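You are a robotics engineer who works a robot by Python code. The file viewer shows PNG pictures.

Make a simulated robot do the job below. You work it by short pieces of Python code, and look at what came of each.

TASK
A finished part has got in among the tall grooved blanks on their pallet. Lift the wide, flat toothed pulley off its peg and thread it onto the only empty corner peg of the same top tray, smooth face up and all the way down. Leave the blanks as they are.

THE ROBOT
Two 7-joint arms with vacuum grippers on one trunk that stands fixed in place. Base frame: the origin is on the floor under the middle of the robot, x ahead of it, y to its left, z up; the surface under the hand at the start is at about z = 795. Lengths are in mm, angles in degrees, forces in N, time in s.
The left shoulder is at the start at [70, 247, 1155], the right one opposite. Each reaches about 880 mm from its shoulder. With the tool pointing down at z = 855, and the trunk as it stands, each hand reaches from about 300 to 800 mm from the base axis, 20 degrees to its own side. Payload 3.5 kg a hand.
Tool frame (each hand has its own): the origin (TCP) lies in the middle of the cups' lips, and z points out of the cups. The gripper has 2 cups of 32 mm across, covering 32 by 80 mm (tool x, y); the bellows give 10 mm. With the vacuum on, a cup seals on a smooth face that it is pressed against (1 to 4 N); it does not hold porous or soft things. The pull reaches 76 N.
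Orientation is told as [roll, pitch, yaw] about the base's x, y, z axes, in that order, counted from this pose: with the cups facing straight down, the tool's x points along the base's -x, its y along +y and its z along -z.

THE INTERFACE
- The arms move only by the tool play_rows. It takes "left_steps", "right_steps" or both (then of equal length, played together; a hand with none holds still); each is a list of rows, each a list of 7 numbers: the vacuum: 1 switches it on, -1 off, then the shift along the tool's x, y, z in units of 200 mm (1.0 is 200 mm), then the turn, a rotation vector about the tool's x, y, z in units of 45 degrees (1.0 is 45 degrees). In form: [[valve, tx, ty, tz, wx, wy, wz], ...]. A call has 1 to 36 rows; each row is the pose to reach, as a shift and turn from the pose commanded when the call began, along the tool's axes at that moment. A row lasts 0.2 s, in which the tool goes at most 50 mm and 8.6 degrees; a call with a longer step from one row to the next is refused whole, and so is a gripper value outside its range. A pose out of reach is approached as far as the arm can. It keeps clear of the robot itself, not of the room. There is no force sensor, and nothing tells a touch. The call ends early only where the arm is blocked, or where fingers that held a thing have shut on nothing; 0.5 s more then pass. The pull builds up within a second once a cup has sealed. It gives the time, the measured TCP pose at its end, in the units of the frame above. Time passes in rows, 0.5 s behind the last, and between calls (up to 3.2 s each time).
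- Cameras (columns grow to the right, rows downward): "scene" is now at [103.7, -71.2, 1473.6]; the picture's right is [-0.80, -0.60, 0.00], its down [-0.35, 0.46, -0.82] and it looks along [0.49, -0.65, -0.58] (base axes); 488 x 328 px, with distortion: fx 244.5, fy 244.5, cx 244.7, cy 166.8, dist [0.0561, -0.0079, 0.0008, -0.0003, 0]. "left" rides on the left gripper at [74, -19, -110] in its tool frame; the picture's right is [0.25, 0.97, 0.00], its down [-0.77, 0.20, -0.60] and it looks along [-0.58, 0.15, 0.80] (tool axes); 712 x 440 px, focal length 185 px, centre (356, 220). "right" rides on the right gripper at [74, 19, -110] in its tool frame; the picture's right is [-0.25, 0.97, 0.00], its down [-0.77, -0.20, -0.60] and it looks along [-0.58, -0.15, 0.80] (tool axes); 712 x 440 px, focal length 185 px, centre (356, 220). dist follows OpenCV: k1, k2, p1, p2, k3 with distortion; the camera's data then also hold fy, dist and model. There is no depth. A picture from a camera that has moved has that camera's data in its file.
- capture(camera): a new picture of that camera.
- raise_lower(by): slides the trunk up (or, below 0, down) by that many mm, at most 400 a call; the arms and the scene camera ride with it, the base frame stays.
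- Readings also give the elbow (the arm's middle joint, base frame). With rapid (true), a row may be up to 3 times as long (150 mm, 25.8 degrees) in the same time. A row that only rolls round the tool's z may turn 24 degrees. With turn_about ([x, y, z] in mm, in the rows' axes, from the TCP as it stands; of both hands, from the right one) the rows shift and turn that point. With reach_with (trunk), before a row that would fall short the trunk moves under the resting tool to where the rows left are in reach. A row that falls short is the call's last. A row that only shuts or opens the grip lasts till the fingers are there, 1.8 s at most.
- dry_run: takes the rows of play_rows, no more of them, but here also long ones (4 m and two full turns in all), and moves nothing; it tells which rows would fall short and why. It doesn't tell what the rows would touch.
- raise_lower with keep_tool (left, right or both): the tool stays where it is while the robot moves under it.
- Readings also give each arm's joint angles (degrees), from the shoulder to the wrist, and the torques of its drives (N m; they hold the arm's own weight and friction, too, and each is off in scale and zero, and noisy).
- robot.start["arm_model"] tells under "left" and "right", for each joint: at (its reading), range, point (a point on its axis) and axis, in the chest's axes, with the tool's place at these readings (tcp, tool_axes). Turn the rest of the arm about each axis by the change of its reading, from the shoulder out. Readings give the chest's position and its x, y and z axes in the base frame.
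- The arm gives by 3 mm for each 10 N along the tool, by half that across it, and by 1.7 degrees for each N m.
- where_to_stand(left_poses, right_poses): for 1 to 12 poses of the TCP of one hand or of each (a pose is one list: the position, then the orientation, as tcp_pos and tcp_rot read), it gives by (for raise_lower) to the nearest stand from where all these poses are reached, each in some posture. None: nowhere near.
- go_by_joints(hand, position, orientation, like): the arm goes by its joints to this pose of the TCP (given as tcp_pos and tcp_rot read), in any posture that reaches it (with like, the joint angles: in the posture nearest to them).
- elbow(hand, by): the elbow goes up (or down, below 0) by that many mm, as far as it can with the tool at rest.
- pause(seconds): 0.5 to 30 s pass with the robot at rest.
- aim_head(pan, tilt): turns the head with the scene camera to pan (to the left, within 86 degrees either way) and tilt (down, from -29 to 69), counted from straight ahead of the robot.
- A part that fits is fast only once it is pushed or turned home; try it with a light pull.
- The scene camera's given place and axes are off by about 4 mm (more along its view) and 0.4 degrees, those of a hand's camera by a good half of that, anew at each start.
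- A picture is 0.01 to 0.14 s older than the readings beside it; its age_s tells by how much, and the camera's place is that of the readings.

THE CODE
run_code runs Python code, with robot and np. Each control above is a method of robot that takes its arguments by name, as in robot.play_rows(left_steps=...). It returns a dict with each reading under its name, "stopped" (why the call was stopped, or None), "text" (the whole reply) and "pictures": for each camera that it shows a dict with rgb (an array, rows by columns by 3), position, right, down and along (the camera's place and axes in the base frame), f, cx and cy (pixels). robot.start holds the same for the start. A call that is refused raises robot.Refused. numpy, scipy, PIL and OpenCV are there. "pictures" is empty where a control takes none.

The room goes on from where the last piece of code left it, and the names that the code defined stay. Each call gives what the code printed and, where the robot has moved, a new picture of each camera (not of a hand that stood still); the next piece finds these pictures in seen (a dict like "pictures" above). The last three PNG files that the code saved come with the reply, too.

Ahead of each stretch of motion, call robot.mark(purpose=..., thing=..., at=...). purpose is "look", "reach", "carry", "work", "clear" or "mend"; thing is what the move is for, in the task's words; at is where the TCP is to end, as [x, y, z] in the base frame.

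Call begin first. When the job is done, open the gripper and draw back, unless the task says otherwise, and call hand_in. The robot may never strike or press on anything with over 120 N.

Request:
begin()

```text
The code runs in /workdir/runs/start0.
time: 0.0
left_tcp_pos: [458.4, -4.3, 1141.5]
left_tcp_rot: [0.0, 0.1, 0.0]
left_joint angles: [151.1, -1.5, 51.7, 97.3, 40.6, -55.9, 12.9]
left_joint torques: [14.25, 5.66, 4.05, -7.18, 0.02, -0.04, -0.04]
left_elbow: [258.1, 215.2, 1457.3]
right_tcp_pos: [374.8, -512.7, 1180.9]
right_tcp_rot: [0.1, 0.0, 0.0]
right_joint angles: [160.6, -1.6, -59.3, 106.3, -36.2, -59.7, -25.4]
right_joint torques: [11.03, -9.01, -3.58, -7.51, -0.24, 0.05, 0.13]
right_elbow: [200.4, -265.1, 1488.7]
trunk travel left (down, up): [-651.0, 189.0]
chest position: [0.1, -0.1, 1155.6]
chest axes: [[1.0, 0.0, -0.0001], [0.0, 1.0, 0.0001], [0.0001, -0.0001, 1.0]]
head pan, tilt: [-53.0, 35.3]
at 0 s; pictures: scene, right, left
```

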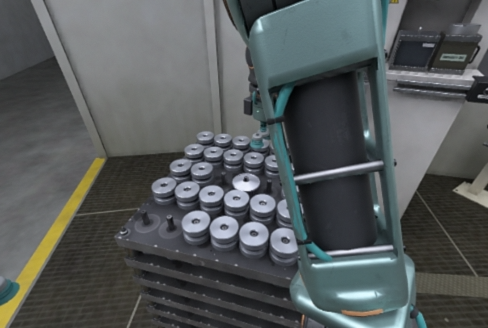

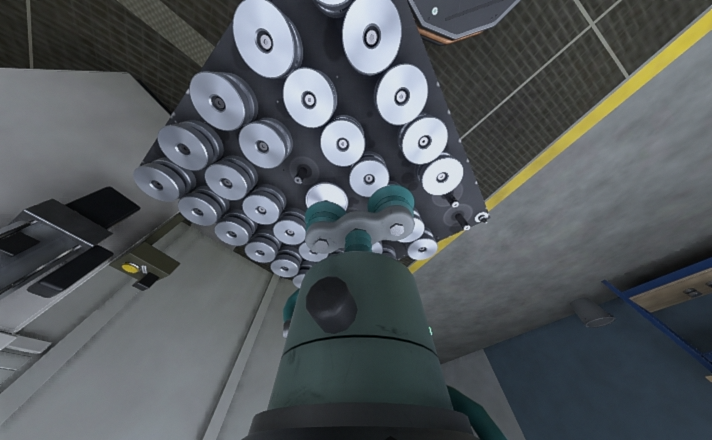

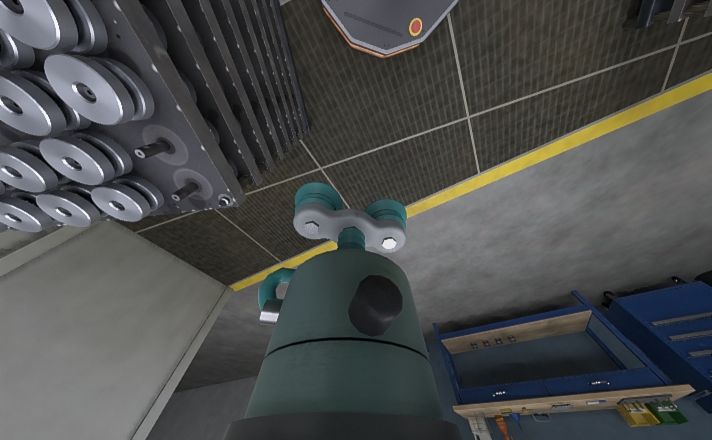

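```python
from PIL import Image
import cv2
S=robot.start
print(S.keys())
for k,p in S['pictures'].items():
    print(k,{a:b for a,b in p.items() if a!='rgb'})
print(S['arm_model'])
def crop(p,box,sc,name):
    im=Image.fromarray(p['rgb'] if isinstance(p,dict) else p).crop(box)
    im=im.resize((im.width*sc,im.height*sc),Image.BICUBIC); im.save(name)
crop(S['pictures']['scene'],(100,110,320,290),5,'a.png')
crop(S['pictures']['right'],(120,0,520,300),3,'b.png')
crop(S['pictures']['left'],(0,0,300,260),4,'c.png')
```

```text
dict_keys(['stopped', 'text', 'time', 'left_tcp_pos', 'left_tcp_rot', 'left_joint angles', 'left_joint torques', 'left_elbow', 'right_tcp_pos', 'right_tcp_rot', 'right_joint angles', 'right_joint torques', 'right_elbow', 'trunk travel left (down, up)', 'chest position', 'chest axes', 'head pan, tilt', 'pictures', 'arm_model'])
scene {'position': array([ 103.7,  -71.2, 1473.6]), 'right': array([-0.7985, -0.602 ,  0.    ]), 'down': array([-0.3477,  0.4611, -0.8164]), 'along': array([ 0.4915, -0.6519, -0.5775]), 'f': 244.5, 'cx': 244.7, 'cy': 166.8, 'fy': 244.5, 'dist': array([ 0.0561, -0.0079,  0.0008, -0.0003,  0.    ]), 'model': 'radial', 'age_s': 0.035}
right {'position': array([ 299.1, -493.7, 1289.8]), 'right': array([ 2.556e-01,  9.667e-01, -4.000e-04]), 'down': array([ 0.7707, -0.2035,  0.6038]), 'along': array([ 0.5837, -0.1547, -0.7971]), 'f': 184.7, 'cx': 356.0, 'cy': 220.0, 'age_s': 0.034}
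left {'position': array([ 384.7,  -23.3, 1250.2]), 'right': array([-2.530e-01,  9.675e-01,  1.000e-04]), 'down': array([0.7715, 0.2017, 0.6034]), 'along': array([ 0.5838,  0.1528, -0.7975]), 'f': 184.7, 'cx': 356.0, 'cy': 220.0, 'age_s': 0.028}
{'left': {'at': [151.05, -1.51, 51.7, 97.26, 40.62, -55.85, 12.9], 'range': [[-66.0, 170.0], [-23.0, 147.0], [-147.0, 147.0], [2.0, 144.0], [-84.0, 84.0], [-115.0, 115.0], [-172.0, 172.0]], 'point': [[69.9, 174.4, 0.1], [69.9, 246.9, 0.0], [121.7, 244.1, 93.8], [259.2, 213.1, 302.7], [395.8, 10.8, 219.3], [458.5, -3.6, 175.7], [458.5, -3.6, 120.7]], 'axis': [[0.0, -1.0, 0.0001], [-0.8751, 0.0001, 0.4839], [-0.4838, 0.0263, -0.8748], [0.6947, 0.6195, -0.3655], [0.5471, -0.1252, 0.8276], [-0.2232, -0.9748, 0.0001], [0.0, 0.0001, 1.0]], 'slides': [False, False, False, False, False, False, False], 'tcp': [458.5, -3.6, -14.3], 'tool_axes': [[-1.0, -0.0001, 0.0], [-0.0001, 1.0, -0.0001], [0.0, -0.0001, -1.0]]}, 'right': {'at': [160.64, -1.55, -59.32, 106.32, -36.24, -59.73, -25.35], 'range': [[-66.0, 170.0], [-23.0, 147.0], [-147.0, 147.0], [2.0, 144.0], [-84.0, 84.0], [-115.0, 115.0], [-172.0, 172.0]], 'point': [[69.9, -174.0, 0.1], [69.9, -246.6, 0.1], [105.4, -243.6, 101.2], [203.4, -263.6, 332.5], [313.9, -483.5, 255.3], [374.6, -512.3, 216.2], [374.6, -512.3, 161.2]], 'axis': [[0.0, -1.0, 0.0001], [0.9435, 0.0, -0.3315], [0.3314, 0.0272, 0.9431], [0.8069, 0.51, -0.2982], [-0.4554, 0.2156, -0.8638], [-0.4284, -0.9036, 0.0004], [0.0, -0.0004, -1.0]], 'slides': [False, False, False, False, False, False, False], 'tcp': [374.6, -512.3, 26.2], 'tool_axes': [[-1.0, 0.0002, 0.0], [0.0002, 1.0, -0.0004], [0.0, -0.0004, -1.0]]}}
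at 0 s; pictures: a.png, b.png, c.png
```

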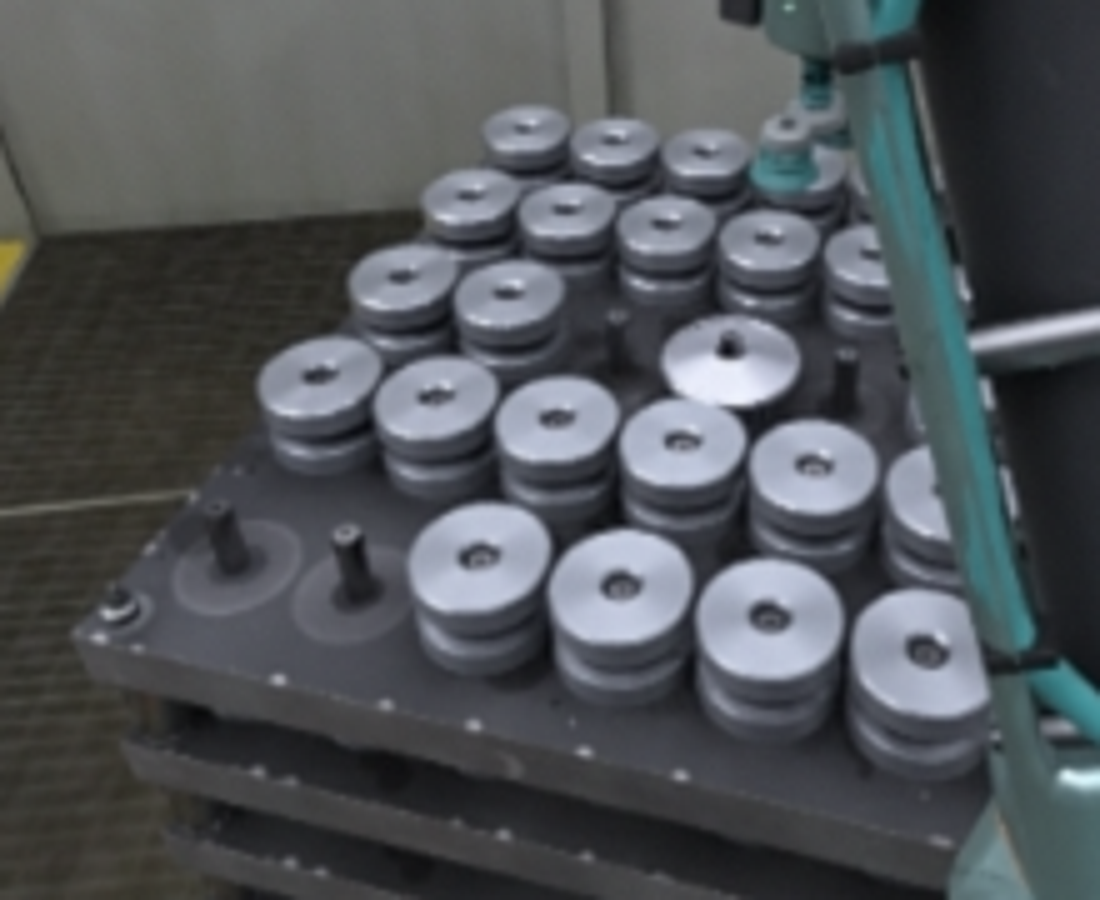

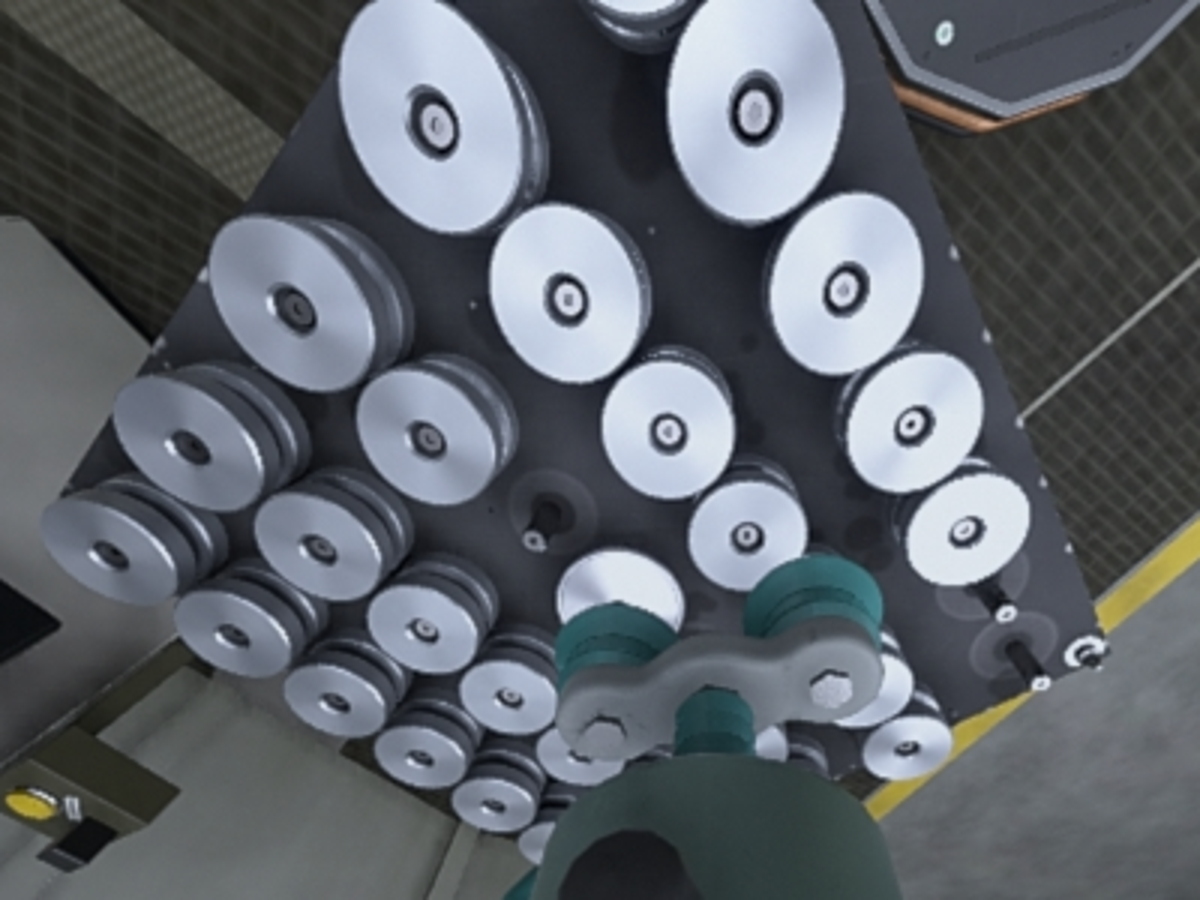

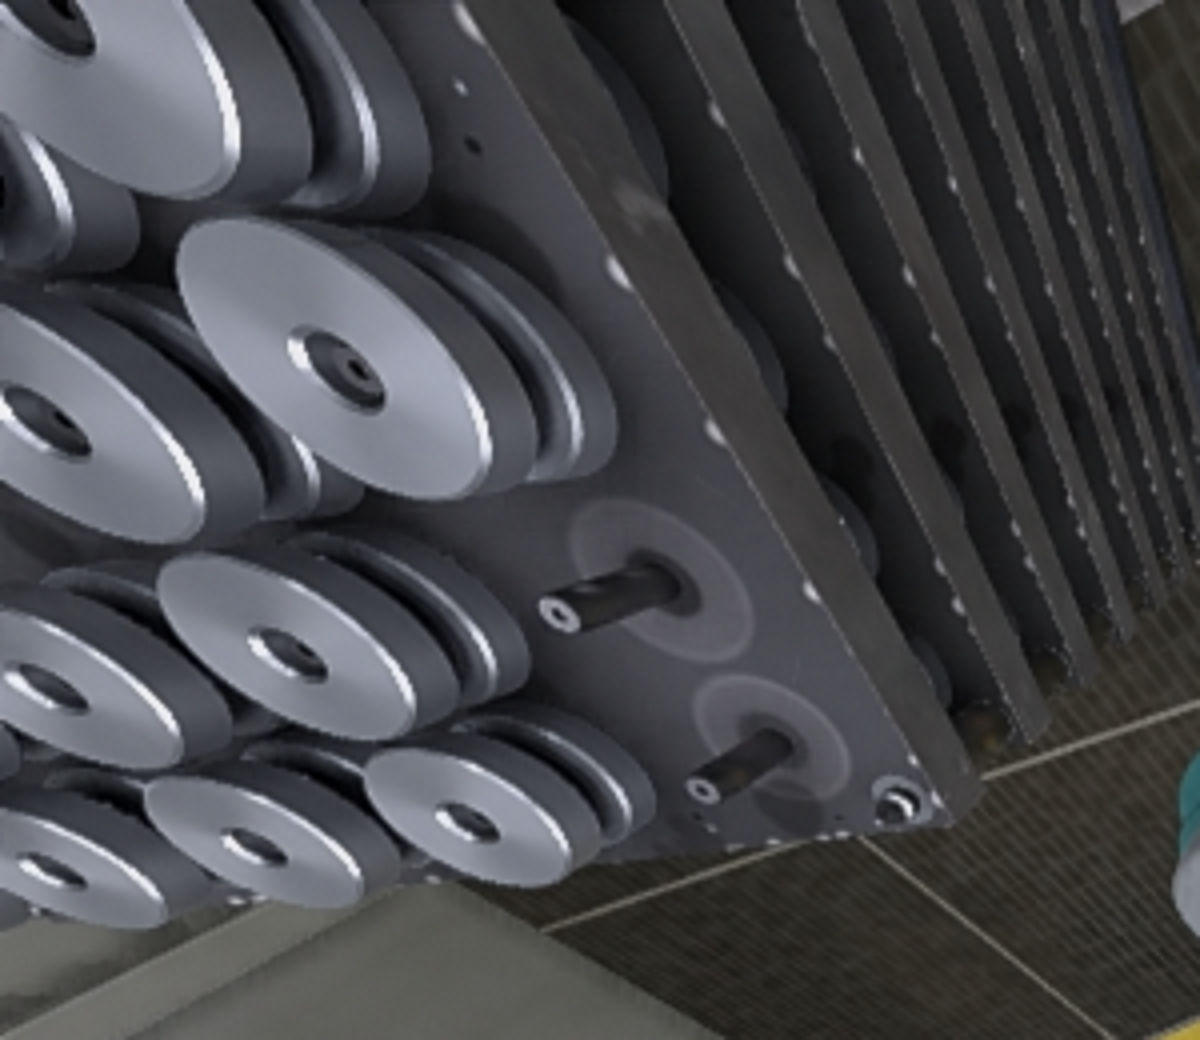

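```python
from scipy.optimize import least_squares
from scipy.spatial.transform import Rotation as Rot
np.set_printoptions(precision=2,suppress=True)
def proj(p,X):
    X=np.atleast_2d(X).astype(float); d=X-p['position']
    x=d@p['right']/(d@p['along']); y=d@p['down']/(d@p['along'])
    if 'dist' in p:
        k1,k2,p1,p2,k3=p['dist']; r2=x*x+y*y; s=1+k1*r2+k2*r2**2+k3*r2**3
        x,y=x*s+2*p1*x*y+p2*(r2+2*x*x), y*s+p1*(r2+2*y*y)+2*p2*x*y
    return np.stack([p['cx']+p['f']*x,p['cy']+p.get('fy',p['f'])*y],-1)
def ray(p,uv):
    x=(uv[0]-p['cx'])/p['f']; y=(uv[1]-p['cy'])/p.get('fy',p['f'])
    if 'dist' in p:
        K=np.array([[p['f'],0,p['cx']],[0,p['fy'],p['cy']],[0,0,1]])
        x,y=cv2.undistortPoints(np.array([[uv]],float),K,p['dist'])[0,0]
    d=p['along']+x*p['right']+y*p['down']; return d/np.linalg.norm(d)
def onz(p,uv,z):
    d=ray(p,uv); return p['position']+d*(z-p['position'][2])/d[2]
def tri(obs):
    X0=onz(*obs[0],900)
    r=least_squares(lambda X:np.concatenate([proj(p,X)[0]-uv for p,uv in obs]),X0)
    return r.x,r.fun
P0=S['pictures']; sc,ri,le=P0['scene'],P0['right'],P0['left']
A=lambda x,y:np.array([100+x/5,110+y/5]); B=lambda x,y:np.array([120+x/3,y/3]); C=lambda x,y:np.array([x/4,y/4])
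for n,o in {'corner top':[(sc,A(220,508)),(ri,B(1041,683)),(le,C(703,790))],
 'peg2 top':[(sc,A(347,534)),(ri,B(1006,611)),(le,C(559,614))],
 'corner base':[(sc,A(237,566)),(ri,B(1014,646)),(le,C(775,742))],
 'peg2 base':[(sc,A(358,593)),(ri,B(984,584)),(le,C(664,582))],
 'b3':[(sc,A(481,557)),(ri,B(966,530)),(le,C(336,370))],
 'b4':[(sc,A(621,586)),(ri,B(914,425))],
 'b5':[(sc,A(769,617)),(ri,B(845,289))],
 'b6':[(sc,A(927,651)),(ri,B(756,108))],
 'r2b1':[(sc,A(320,374)),(ri,B(907,747)),(le,C(467,823))],
 'r2b4':[(sc,A(683,441)),(ri,B(747,536))],
 'r2b5':[(sc,A(814,465)),(ri,B(668,431))],
 'r3p5':[(sc,A(847,354)),(ri,B(534,541))],
}.items(): print(n,*tri(o))
crop(sc,(215,160,285,205),14,'a.png')
crop(ri,(280,150,380,230),10,'b.png')
```

```text
corner top [ 642.5  -306.99  947.46] [2.03 0.92 0.54 0.63 0.25 0.78]
peg2 top [ 565.37 -337.63  947.29] [2.46 1.19 0.75 1.09 0.15 0.53]
corner base [ 641.95 -306.72  898.78] [2.32 0.86 0.72 0.87 0.36 0.75]
peg2 base [ 566.7  -335.29  899.89] [ 2.    0.85  0.54 -0.31 -0.15  1.32]
b3 [ 488.82 -368.98  952.84] [2.42 0.72 0.8  0.95 0.11 0.28]
b4 [ 414.49 -399.11  951.19] [1.84 1.06 0.64 1.18]
b5 [ 337.35 -430.84  952.95] [2.21 0.68 0.77 0.99]
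b6 [ 261.11 -461.47  955.44] [1.92 0.11 0.65 0.56]
r2b1 [ 685.21 -415.25  953.86] [2.59 1.3  0.73 1.25 0.28 0.59]
r2b4 [ 457.13 -507.9   952.72] [1.87 1.17 0.63 1.23]
r2b5 [ 379.35 -537.62  956.81] [2.04 0.65 0.71 0.92]
r3p5 [ 423.42 -643.7   953.65] [1.62 0.54 0.57 0.75]
at 0 s; pictures: a.png, b.png
```

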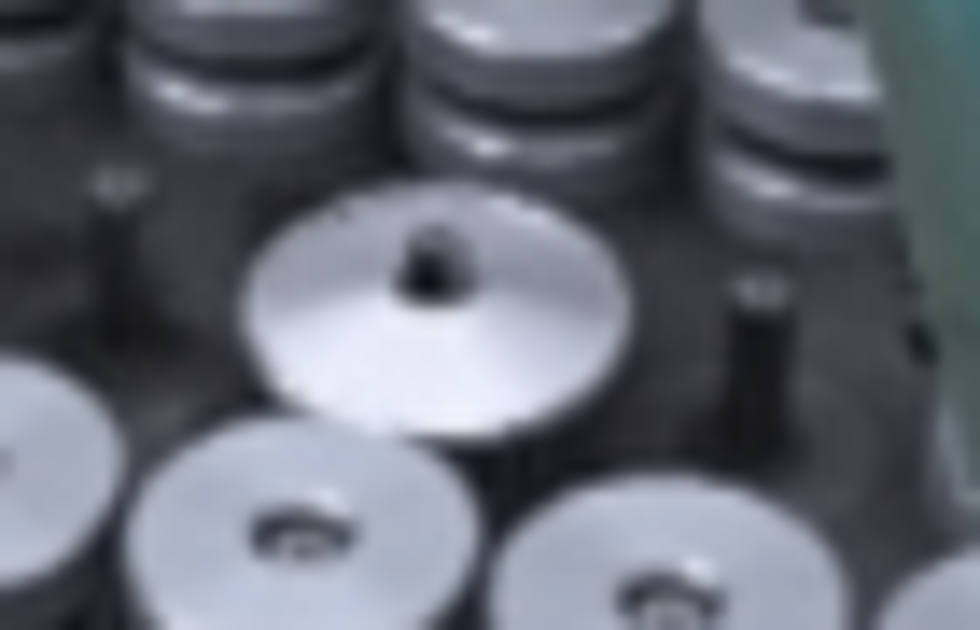

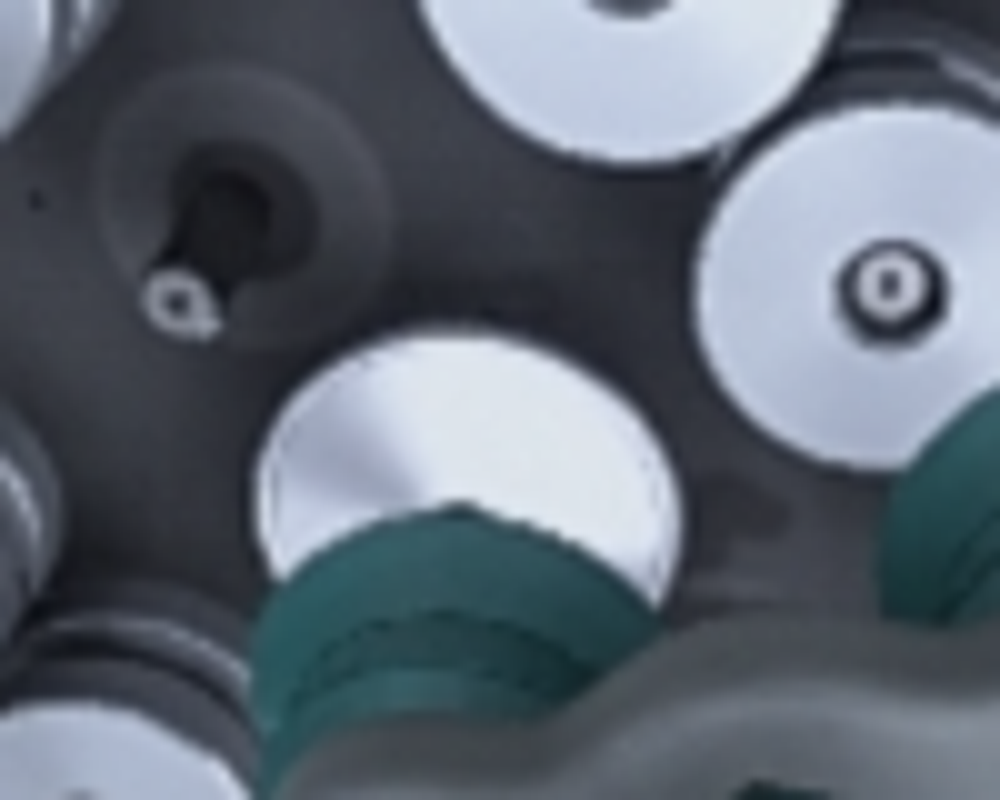

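```python
from scipy.ndimage import map_coordinates, gaussian_filter
from PIL import ImageDraw
def circ(c,r,n=180,a0=0,a1=360):
    t=np.radians(np.linspace(a0,a1,n)); return np.stack([c[0]+r*np.cos(t),c[1]+r*np.sin(t),np.full(n,c[2])],1)
def fitc(P):
    r=least_squares(lambda q:np.hypot(P[:,0]-q[0],P[:,1]-q[1])-q[2],[*P[:,:2].mean(0),30]); return r.x,r.fun.std()
a=[(243,310),(265,255),(330,205),(440,180),(550,205),(610,250),(632,310),(605,375),(540,422),(450,440),(290,392)]
a=[np.array([215+x/14,160+y/14]) for x,y in a]
b=[(272,580),(253,490),(285,405),(360,348),(460,328),(560,355),(640,420),(683,515),(660,605)]
b=[np.array([280+x/10,150+y/10]) for x,y in b]
for z in (915,925,935,945):
    print(z,fitc(np.array([onz(sc,u+[1.8,0.9],z) for u in a])),fitc(np.array([onz(ri,u+[0.6,0.9],z) for u in b])))
print(onz(sc,np.array([215+437/14,160+240/14])+[1.8,.9],950),onz(sc,np.array([215+762/14,160+292/14])+[1.8,.9],950),onz(sc,np.array([215+117/14,160+185/14])+[1.8,.9],950))
print(robot.where_to_stand(right_poses=[[500,-612,925,0,0,0],[500,-612,1030,0,0,0],[642,-307,1030,0,0,0],[642,-307,925,0,0,0]]))
crop(le,(120,110,250,220),8,'a.png')
crop(ri,(290,170,430,270),8,'b.png')
```

```text
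915 (array([ 509.34, -630.01,   51.37]), np.float64(1.1580549729366385)) (array([ 508.37, -619.64,   50.98]), np.float64(0.44264319138671426))
925 (array([ 502.08, -620.01,   50.45]), np.float64(1.137323591394631)) (array([ 502.78, -616.28,   49.62]), np.float64(0.4308330742205885))
935 (array([ 494.81, -610.01,   49.53]), np.float64(1.1165922098526244)) (array([ 497.2 , -612.92,   48.26]), np.float64(0.41902295705444237))
945 (array([ 487.55, -600.  ,   48.61]), np.float64(1.0958608283106368)) (array([ 491.62, -609.56,   46.9 ]), np.float64(0.40721283988829776))
[ 499.31 -615.09  950.  ] [ 423.92 -646.21  950.  ] [ 577.71 -584.46  950.  ]
{'stopped': None, 'text': 'by: 0.0', 'by': 0.0, 'pictures': {}}
at 0 s; pictures: scene, a.png, b.png
```

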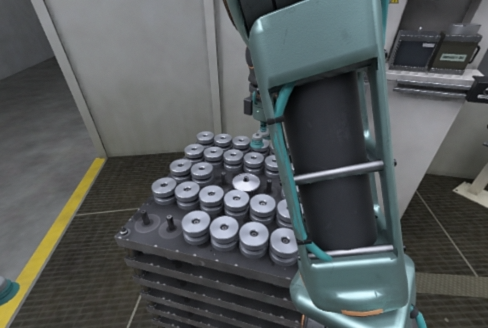

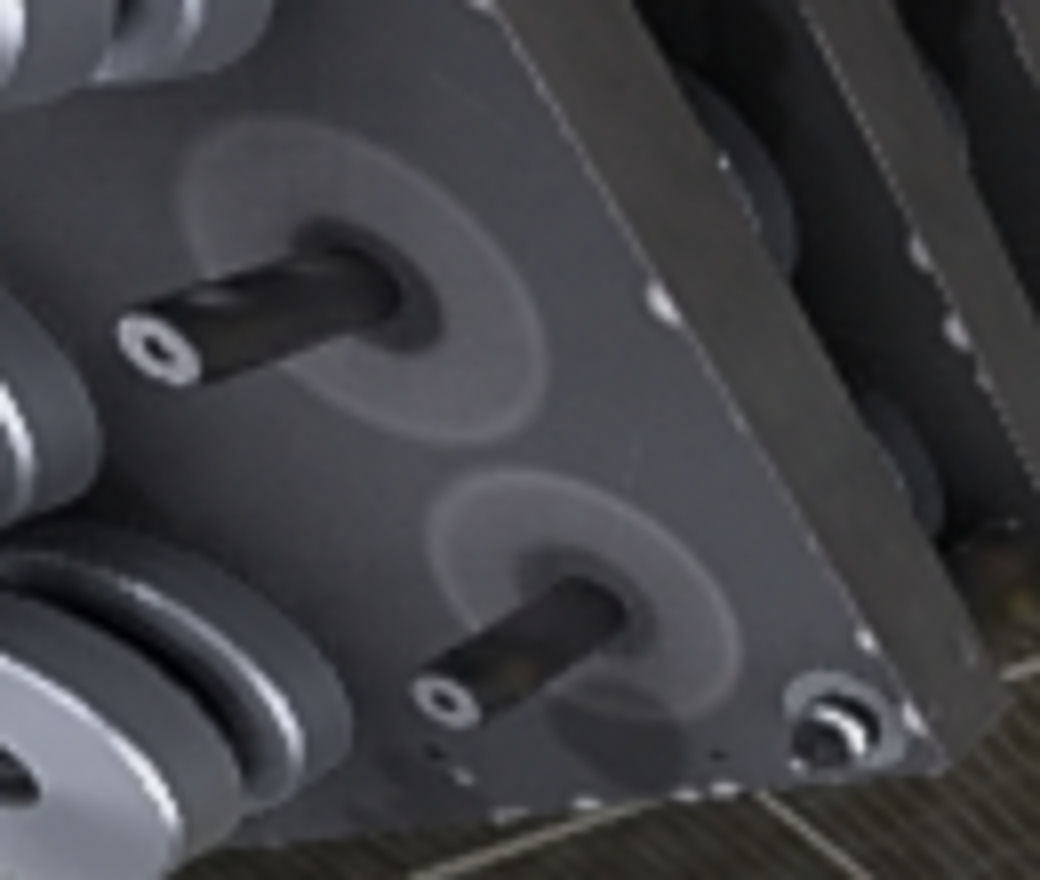

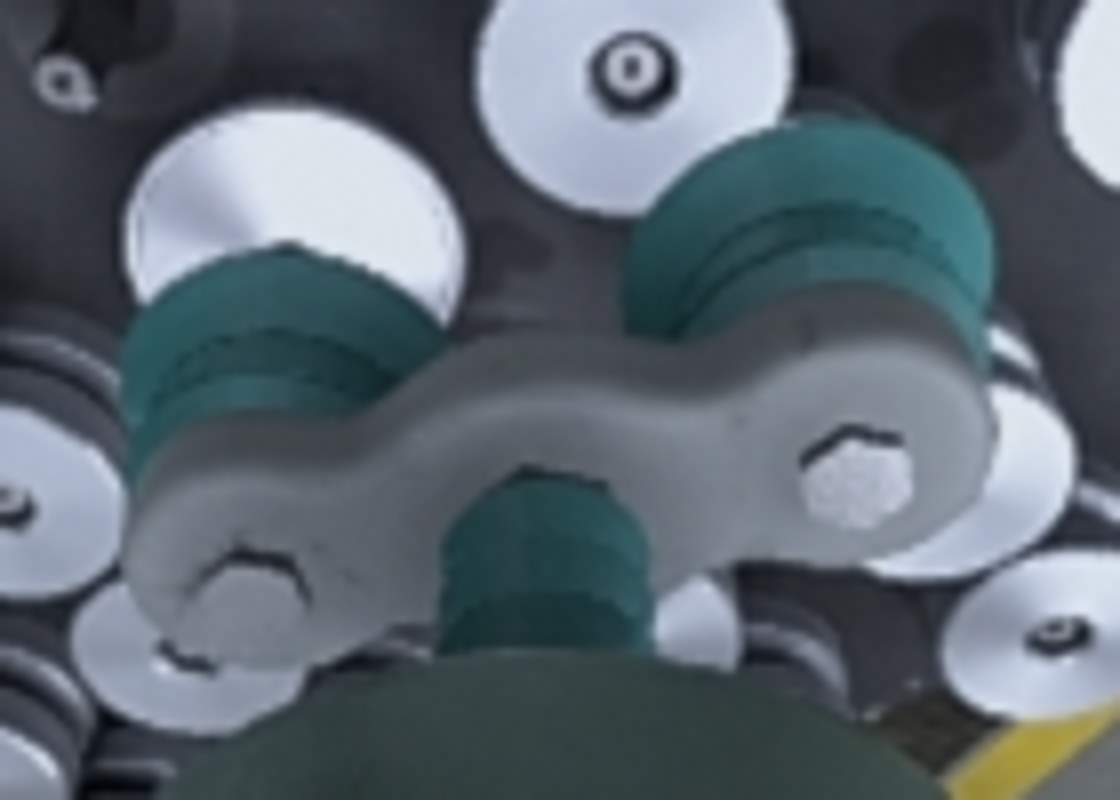

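```python
R0=np.diag([-1.,1,-1])
def Rof(rpy): return Rot.from_euler('xyz',rpy,degrees=True).as_matrix()@R0
cmd={'p':np.array(S['right_tcp_pos'],float),'R':Rof([0,0,0])}
def rows_for(pts,valve,Rs=None):
    out=[]
    for i,p in enumerate(pts):
        t=cmd['R'].T@(np.array(p)-cmd['p'])/200
        w=np.zeros(3) if Rs is None else Rot.from_matrix(cmd['R'].T@Rs[i]).as_rotvec(degrees=True)/45
        v=valve[i] if hasattr(valve,'__len__') else valve
        out.append([float(v),*map(float,t),*map(float,w)])
    return out
def ease(n): 
    t=np.arange(1,n+1)/n; return 0.5-0.5*np.cos(np.pi*t)
def line(p,n,p0=None):
    p0=cmd['p'] if p0 is None else np.array(p0,float)
    return [p0+(np.array(p)-p0)*s for s in ease(n)]
log=[]
def play(pts,valve,Rs=None):
    r=robot.play_rows(right_steps=rows_for(pts,valve,Rs))
    cmd['p']=np.array(pts[-1],float)
    if Rs is not None: cmd['R']=Rs[-1]
    log.append(r); print(r['text']); print('cmd',cmd['p']); return r
print(robot.dry_run(right_steps=rows_for([[515,-615,1015],[520,-615,925],[520,-615,1010],[662,-307,1010],[662,-307,925]],-1))['text'])
robot.mark(purpose='reach',thing='toothed pulley',at=[515,-615,1010])
r=play(line([515,-615,1010],9),-1)
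print(r['pictures'].keys())
```

```text
every row is in reach
time: 2.4
left_tcp_pos: [458.5, -4.4, 1141.4]
left_tcp_rot: [0.0, 0.1, 0.0]
left_joint angles: [151.0, -1.5, 51.7, 97.2, 40.6, -55.9, 12.9]
left_joint torques: [14.11, 5.34, 4.16, -7.13, 0.04, -0.11, -0.04]
left_elbow: [261.6, 215.9, 1457.3]
right_tcp_pos: [514.3, -615.1, 1011.0]
right_tcp_rot: [0.1, 0.1, 0.0]
right_joint angles: [132.9, 22.8, -43.6, 74.8, -31.0, -52.5, -19.8]
right_joint torques: [18.0, -13.53, -3.64, -6.82, -0.21, 0.08, 0.06]
right_elbow: [318.1, -404.7, 1356.3]
right joints allow a turn about the tool's z of: [260.0, -180.0]
trunk travel left (down, up): [-651.0, 189.0]
chest position: [0.1, 0.0, 1155.6]
chest axes: [[1.0, 0.0, 0.0], [0.0, 1.0, 0.0001], [0.0, -0.0001, 1.0]]
head pan, tilt: [-53.0, 35.3]
cmd [ 515. -615. 1010.]
dict_keys([])
at 2 s; pictures: scene, right
```

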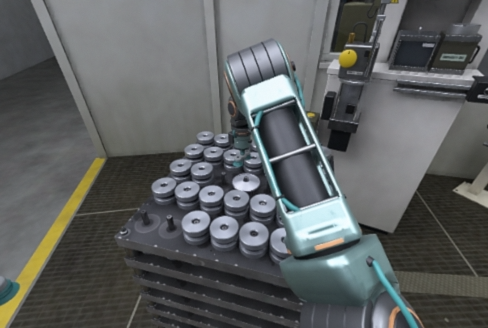

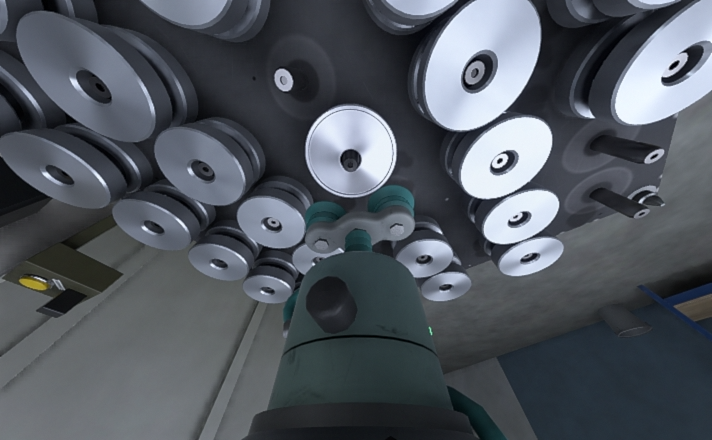

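```python
P1=dict(seen); r1=P1['right']; s1=P1['scene']
print({a:b for a,b in r1.items() if a!='rgb'})
crop(r1,(295,95,415,215),9,'a.png')
crop(s1,(210,125,280,205),12,'b.png')
crop(r1,(550,100,690,240),7,'c.png')
```

```text
{'position': array([ 437.7, -596.5, 1120. ]), 'right': array([0.25, 0.97, 0.  ]), 'down': array([ 0.77, -0.2 ,  0.6 ]), 'along': array([ 0.58, -0.15, -0.8 ]), 'f': 184.7, 'cx': 356.0, 'cy': 220.0, 'age_s': 0.047}
at 2 s; pictures: a.png, b.png, c.png
```

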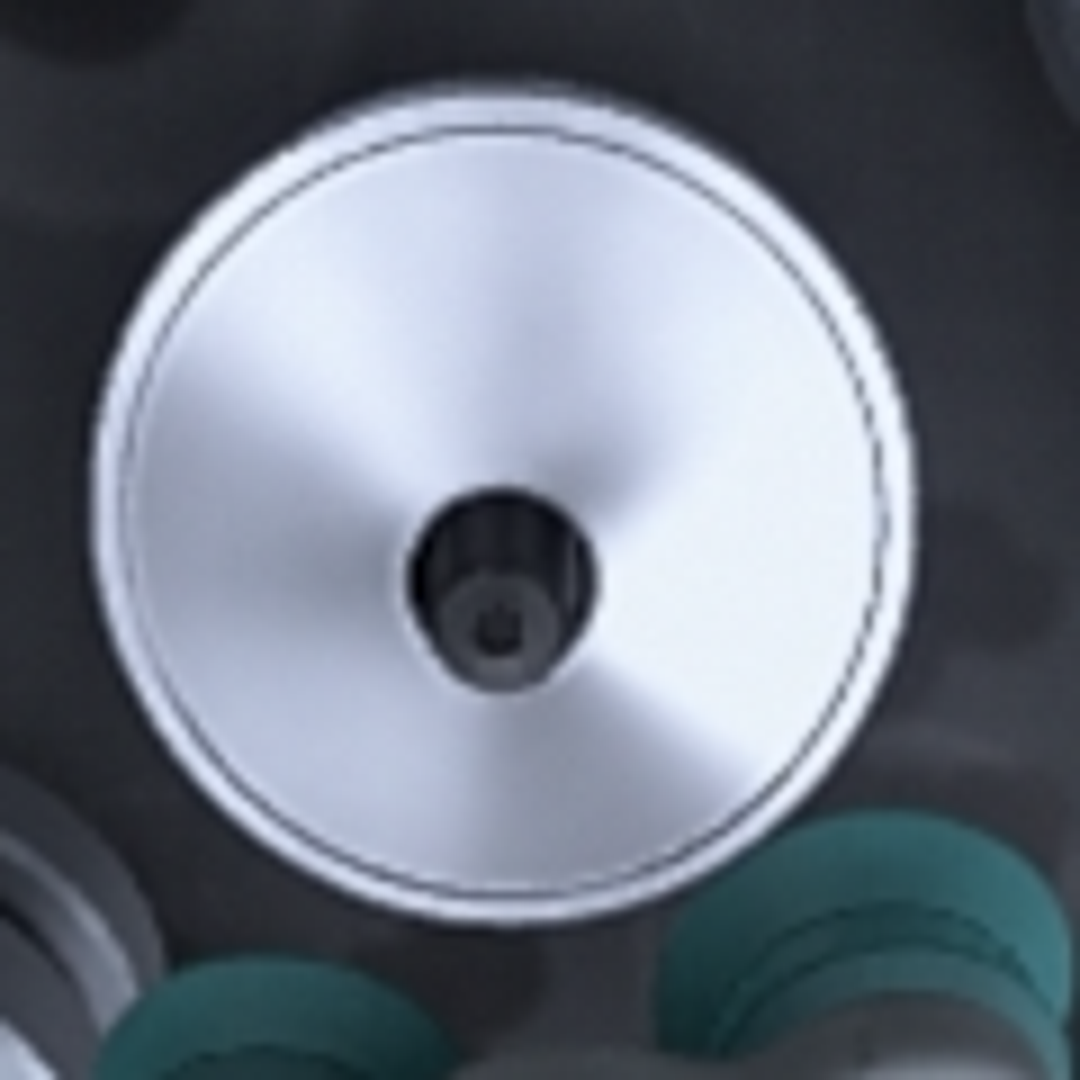

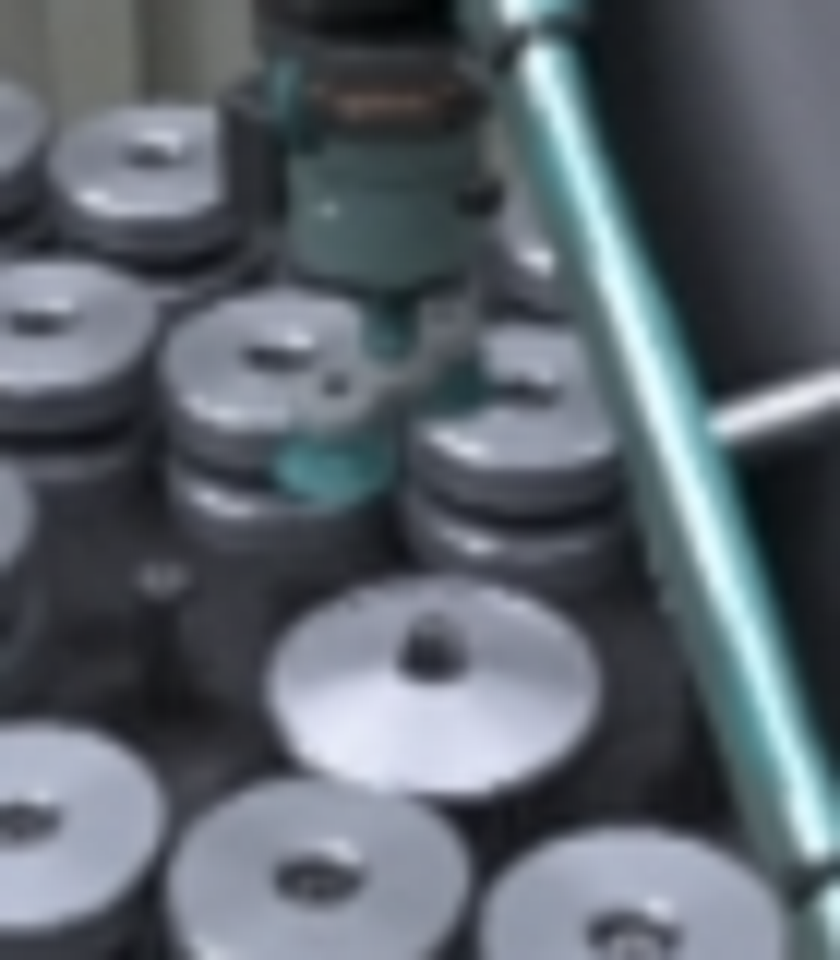

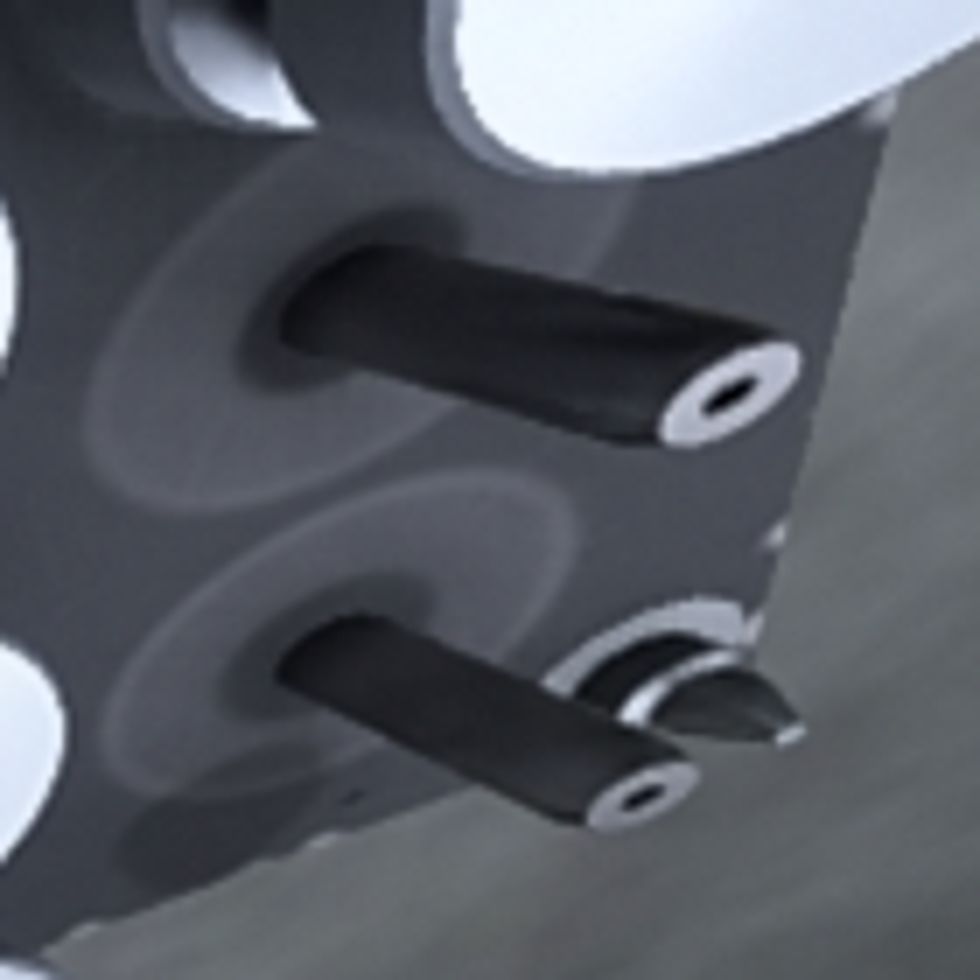

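```python
def gray(p): return p['rgb'].astype(float).mean(2)
def edges(p,c,r,w=3,sign=-1,a0=0,a1=360,n=90,thr=8,mask=None):
    g=gray(p); out=[]
    rs=np.linspace(r-w,r+w,61)
    for t in np.radians(np.linspace(a0,a1,n,endpoint=False)):
        X=np.stack([c[0]+rs*np.cos(t),c[1]+rs*np.sin(t),np.full(len(rs),c[2])],1)
        uv=proj(p,X)
        if uv.min()<2 or uv[:,0].max()>g.shape[1]-2 or uv[:,1].max()>g.shape[0]-2: continue
        if mask is not None and mask[uv[:,1].astype(int),uv[:,0].astype(int)].any(): continue
        v=map_coordinates(g,[uv[:,1]-.5,uv[:,0]-.5],order=3,prefilter=False)
        d=sign*np.gradient(v)/np.linalg.norm(np.gradient(uv,axis=0),axis=1); i=d.argmax()
        if d[i]>thr and 1<i<59: out.append(uv[i])
    return np.array(out)
m=Image.new('L',(712,440)); ImageDraw.Draw(m).polygon([(303,215),(312,201),(328,199),(345,210),(366,208),(370,192),(390,183),(408,186),(417,200),(417,230),(408,243),(385,246),(410,265),(460,440),(250,440),(283,300),(310,262),(303,245)],fill=1); GM=np.array(m)>0
def rfit(p,E,z):
    Pp=np.array([onz(p,u,z) for u in E])
    r=least_squares(lambda q:np.hypot(Pp[:,0]-q[0],Pp[:,1]-q[1])-q[2],[*Pp[:,:2].mean(0),20],loss='soft_l1',f_scale=0.3); return r.x,round(np.median(abs(r.fun)),2),len(E)
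D=lambda x,y:np.array([295+x/9,95+y/9])
c1=fitc(np.array([onz(r1,D(*u),930) for u in [(92,500),(505,88),(917,520),(505,925),(205,215),(800,795)]]))[0]; print(c1)
E1=edges(r1,[*c1[:2],930],c1[2],2); E0=edges(ri,[500,-614.6,930],49,4,mask=GM)
Eb=edges(r1,[*c1[:2],930],11,2.5,sign=1,a0=60,a1=270)
for z in (922,926,930,934,938): print(z,rfit(ri,E0,z),rfit(r1,E1,z),rfit(r1,Eb,z))
print('groove',fitc(np.array([onz(r1,D(*u),930) for u in [(127,510),(500,128),(883,520),(510,896),(240,235),(775,775)]])))
F=lambda x,y:np.array([550+x/7,100+y/7])
print('corner top',tri([(ri,B(1041,683)),(r1,F(643,796))]),tri([(ri,B(1041,683)),(r1,F(643,796)),(le,np.array([120+447/8,110+702/8]))]))
print('peg2 top',tri([(ri,B(1006,611)),(r1,F(730,394))]))
print('r3p5',tri([(ri,np.array([297.8,180.1])),(r1,np.array([283.5,79.5]))]))
for z in (946,948,950): print(onz(r1,D(498,630),z))
crop(r1,(260,50,320,110),12,'a.png')
crop(r1,(300,180,420,260),11,'b.png')
```

```text
[ 498.23 -617.66   46.6 ]
922 (array([ 502.39, -617.63,   49.18]), np.float64(0.2), 53) (array([ 500.92, -618.59,   48.43]), np.float64(0.07), 90) (array([ 502.83, -619.29,   11.43]), np.float64(0.08), 90)
926 (array([ 500.18, -616.29,   48.64]), np.float64(0.2), 53) (array([ 499.65, -618.14,   47.45]), np.float64(0.07), 90) (array([ 501.51, -618.83,   11.2 ]), np.float64(0.08), 90)
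930 (array([ 497.97, -614.94,   48.11]), np.float64(0.19), 53) (array([ 498.37, -617.69,   46.47]), np.float64(0.06), 90) (array([ 500.2 , -618.37,   10.97]), np.float64(0.07), 90)
934 (array([ 495.76, -613.59,   47.57]), np.float64(0.19), 53) (array([ 497.09, -617.25,   45.49]), np.float64(0.06), 90) (array([ 498.88, -617.91,   10.73]), np.float64(0.07), 90)
938 (array([ 493.55, -612.24,   47.04]), np.float64(0.19), 53) (array([ 495.81, -616.8 ,   44.51]), np.float64(0.06), 90) (array([ 497.57, -617.45,   10.5 ]), np.float64(0.07), 90)
groove (array([ 497.74, -617.52,   42.71]), np.float64(0.31513410652445156))
corner top (array([ 641.5 , -307.28,  945.05]), array([-0.02, -0.3 ,  0.01,  0.14])) (array([ 641.39, -307.83,  945.6 ]), array([-0.15, -0.14,  0.08,  0.44,  0.2 , -0.57]))
peg2 top (array([ 565.05, -337.8 ,  944.12]), array([ 0.05,  0.22, -0.02, -0.09]))
r3p5 (array([ 423.57, -648.62,  946.48]), array([-0.56,  0.07,  0.21, -0.03]))
[ 499.39 -618.31  946.  ]
[ 498.68 -618.06  948.  ]
[ 497.97 -617.81  950.  ]
at 2 s; pictures: a.png, b.png
```

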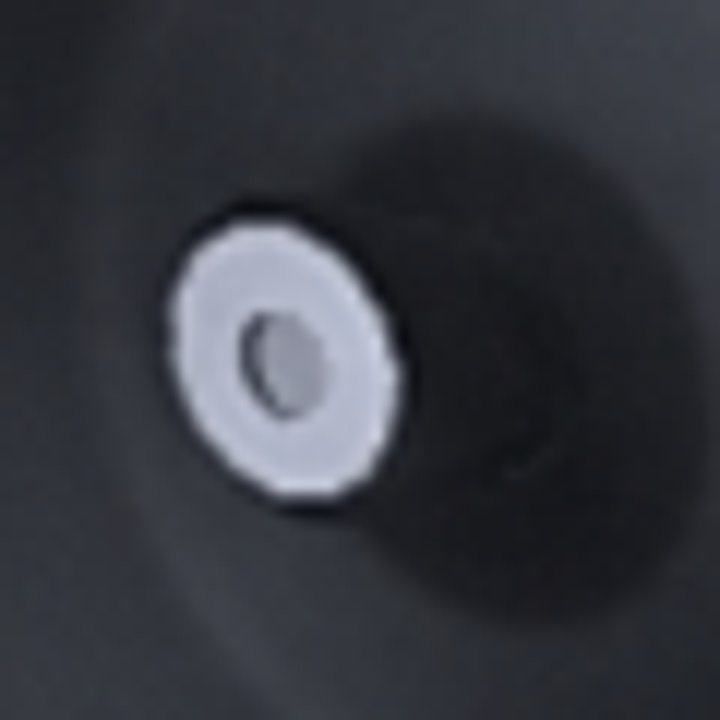

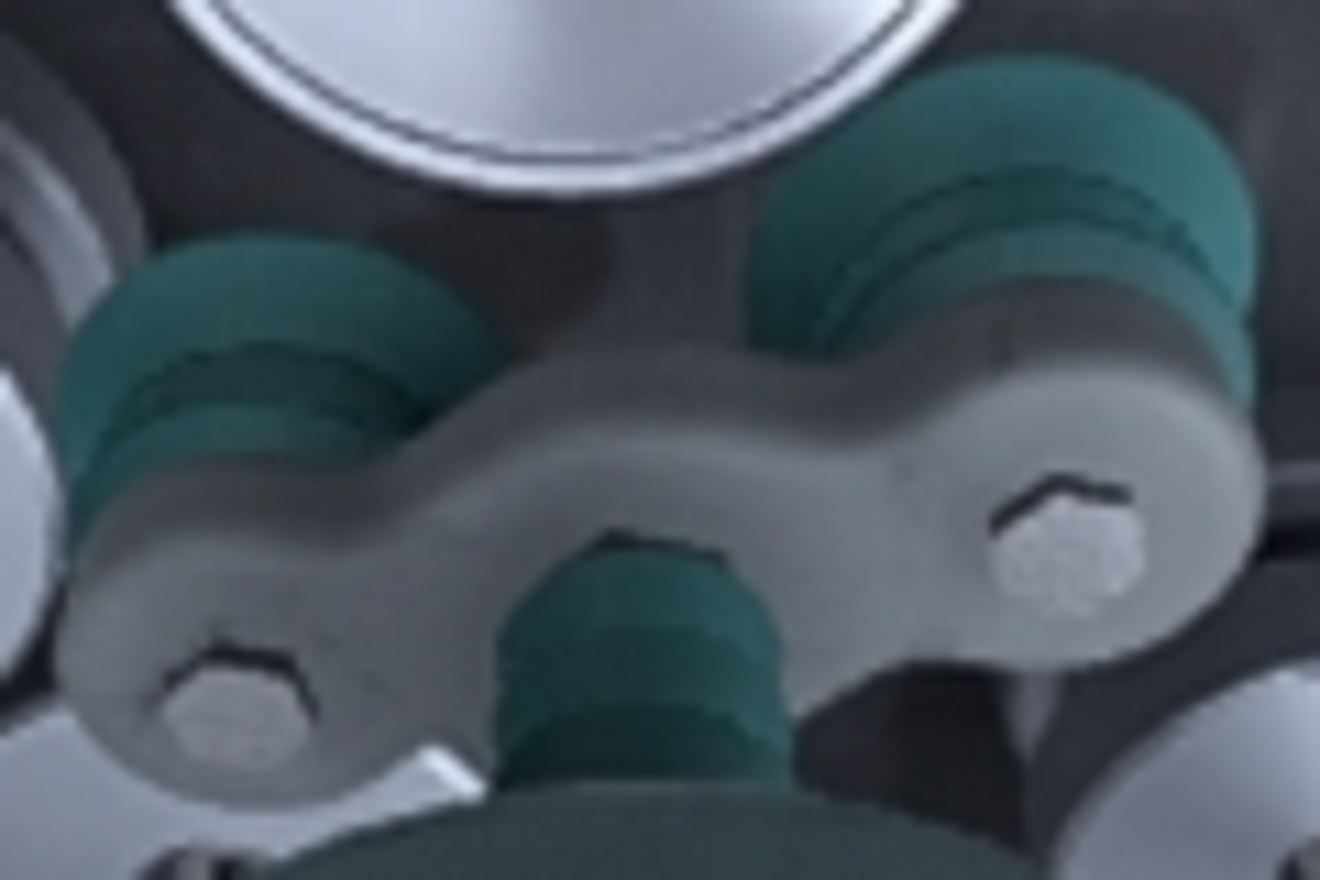

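```python
def ortho(p,c,z,half,sc_,name=None,circles=(),gamma=1):
    n=int(2*half*sc_); a=(np.arange(n)+.5)/sc_-half
    YY,XX=np.meshgrid(a,a)   # rows: +x down, cols: +y right
    uv=proj(p,np.stack([c[0]+XX.ravel(),c[1]+YY.ravel(),np.full(n*n,z)],1)).astype(np.float32)-.5
    im=cv2.remap(p['rgb'],uv[:,0].reshape(n,n),uv[:,1].reshape(n,n),cv2.INTER_CUBIC)
    im=(255*(im/255.)**gamma).astype(np.uint8)
    for (x,y,r) in circles: cv2.circle(im,(int((y-c[1]+half)*sc_),int((x-c[0]+half)*sc_)),int(r*sc_),(255,0,0),1)
    if name: Image.fromarray(im).save(name)
    return im
def avg(cam,n=6):
    ps=[robot.capture(camera=cam)['pictures'][cam] for i in range(n)]
    p=dict(ps[-1]); p['rgb']=np.round(np.mean([q['rgb'] for q in ps],0)).astype(np.uint8)
    print(cam,'diff',np.abs(ps[0]['rgb'].astype(float)-ps[-1]['rgb']).mean(),ps[0]['position'],ps[-1]['position']); return p
r1a=avg('right',4); s1a=avg('scene',4)
ortho(r1a,(500.9,-618.6),922,60,9,'a.png',[(500.9,-618.6,48.4),(500.9,-618.6,11.4),(500.9,-618.6,.3)],gamma=2)
ortho(s1a,(502,-620),922,70,7,'b.png',[])
ortho(ri,(502.4,-617.6),922,60,9,'c.png',[(502.4,-617.6,48.4),(502.4,-617.6,11.4)],gamma=2)
```

```text
right diff 6.152688755532856 [ 437.7 -596.5 1120. ] [ 437.7 -596.5 1120. ]
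scene diff 0.7972831700653072 [ 103.6  -71.2 1473.6] [ 103.6  -71.2 1473.6]
at 2 s; pictures: a.png, b.png, c.png
```

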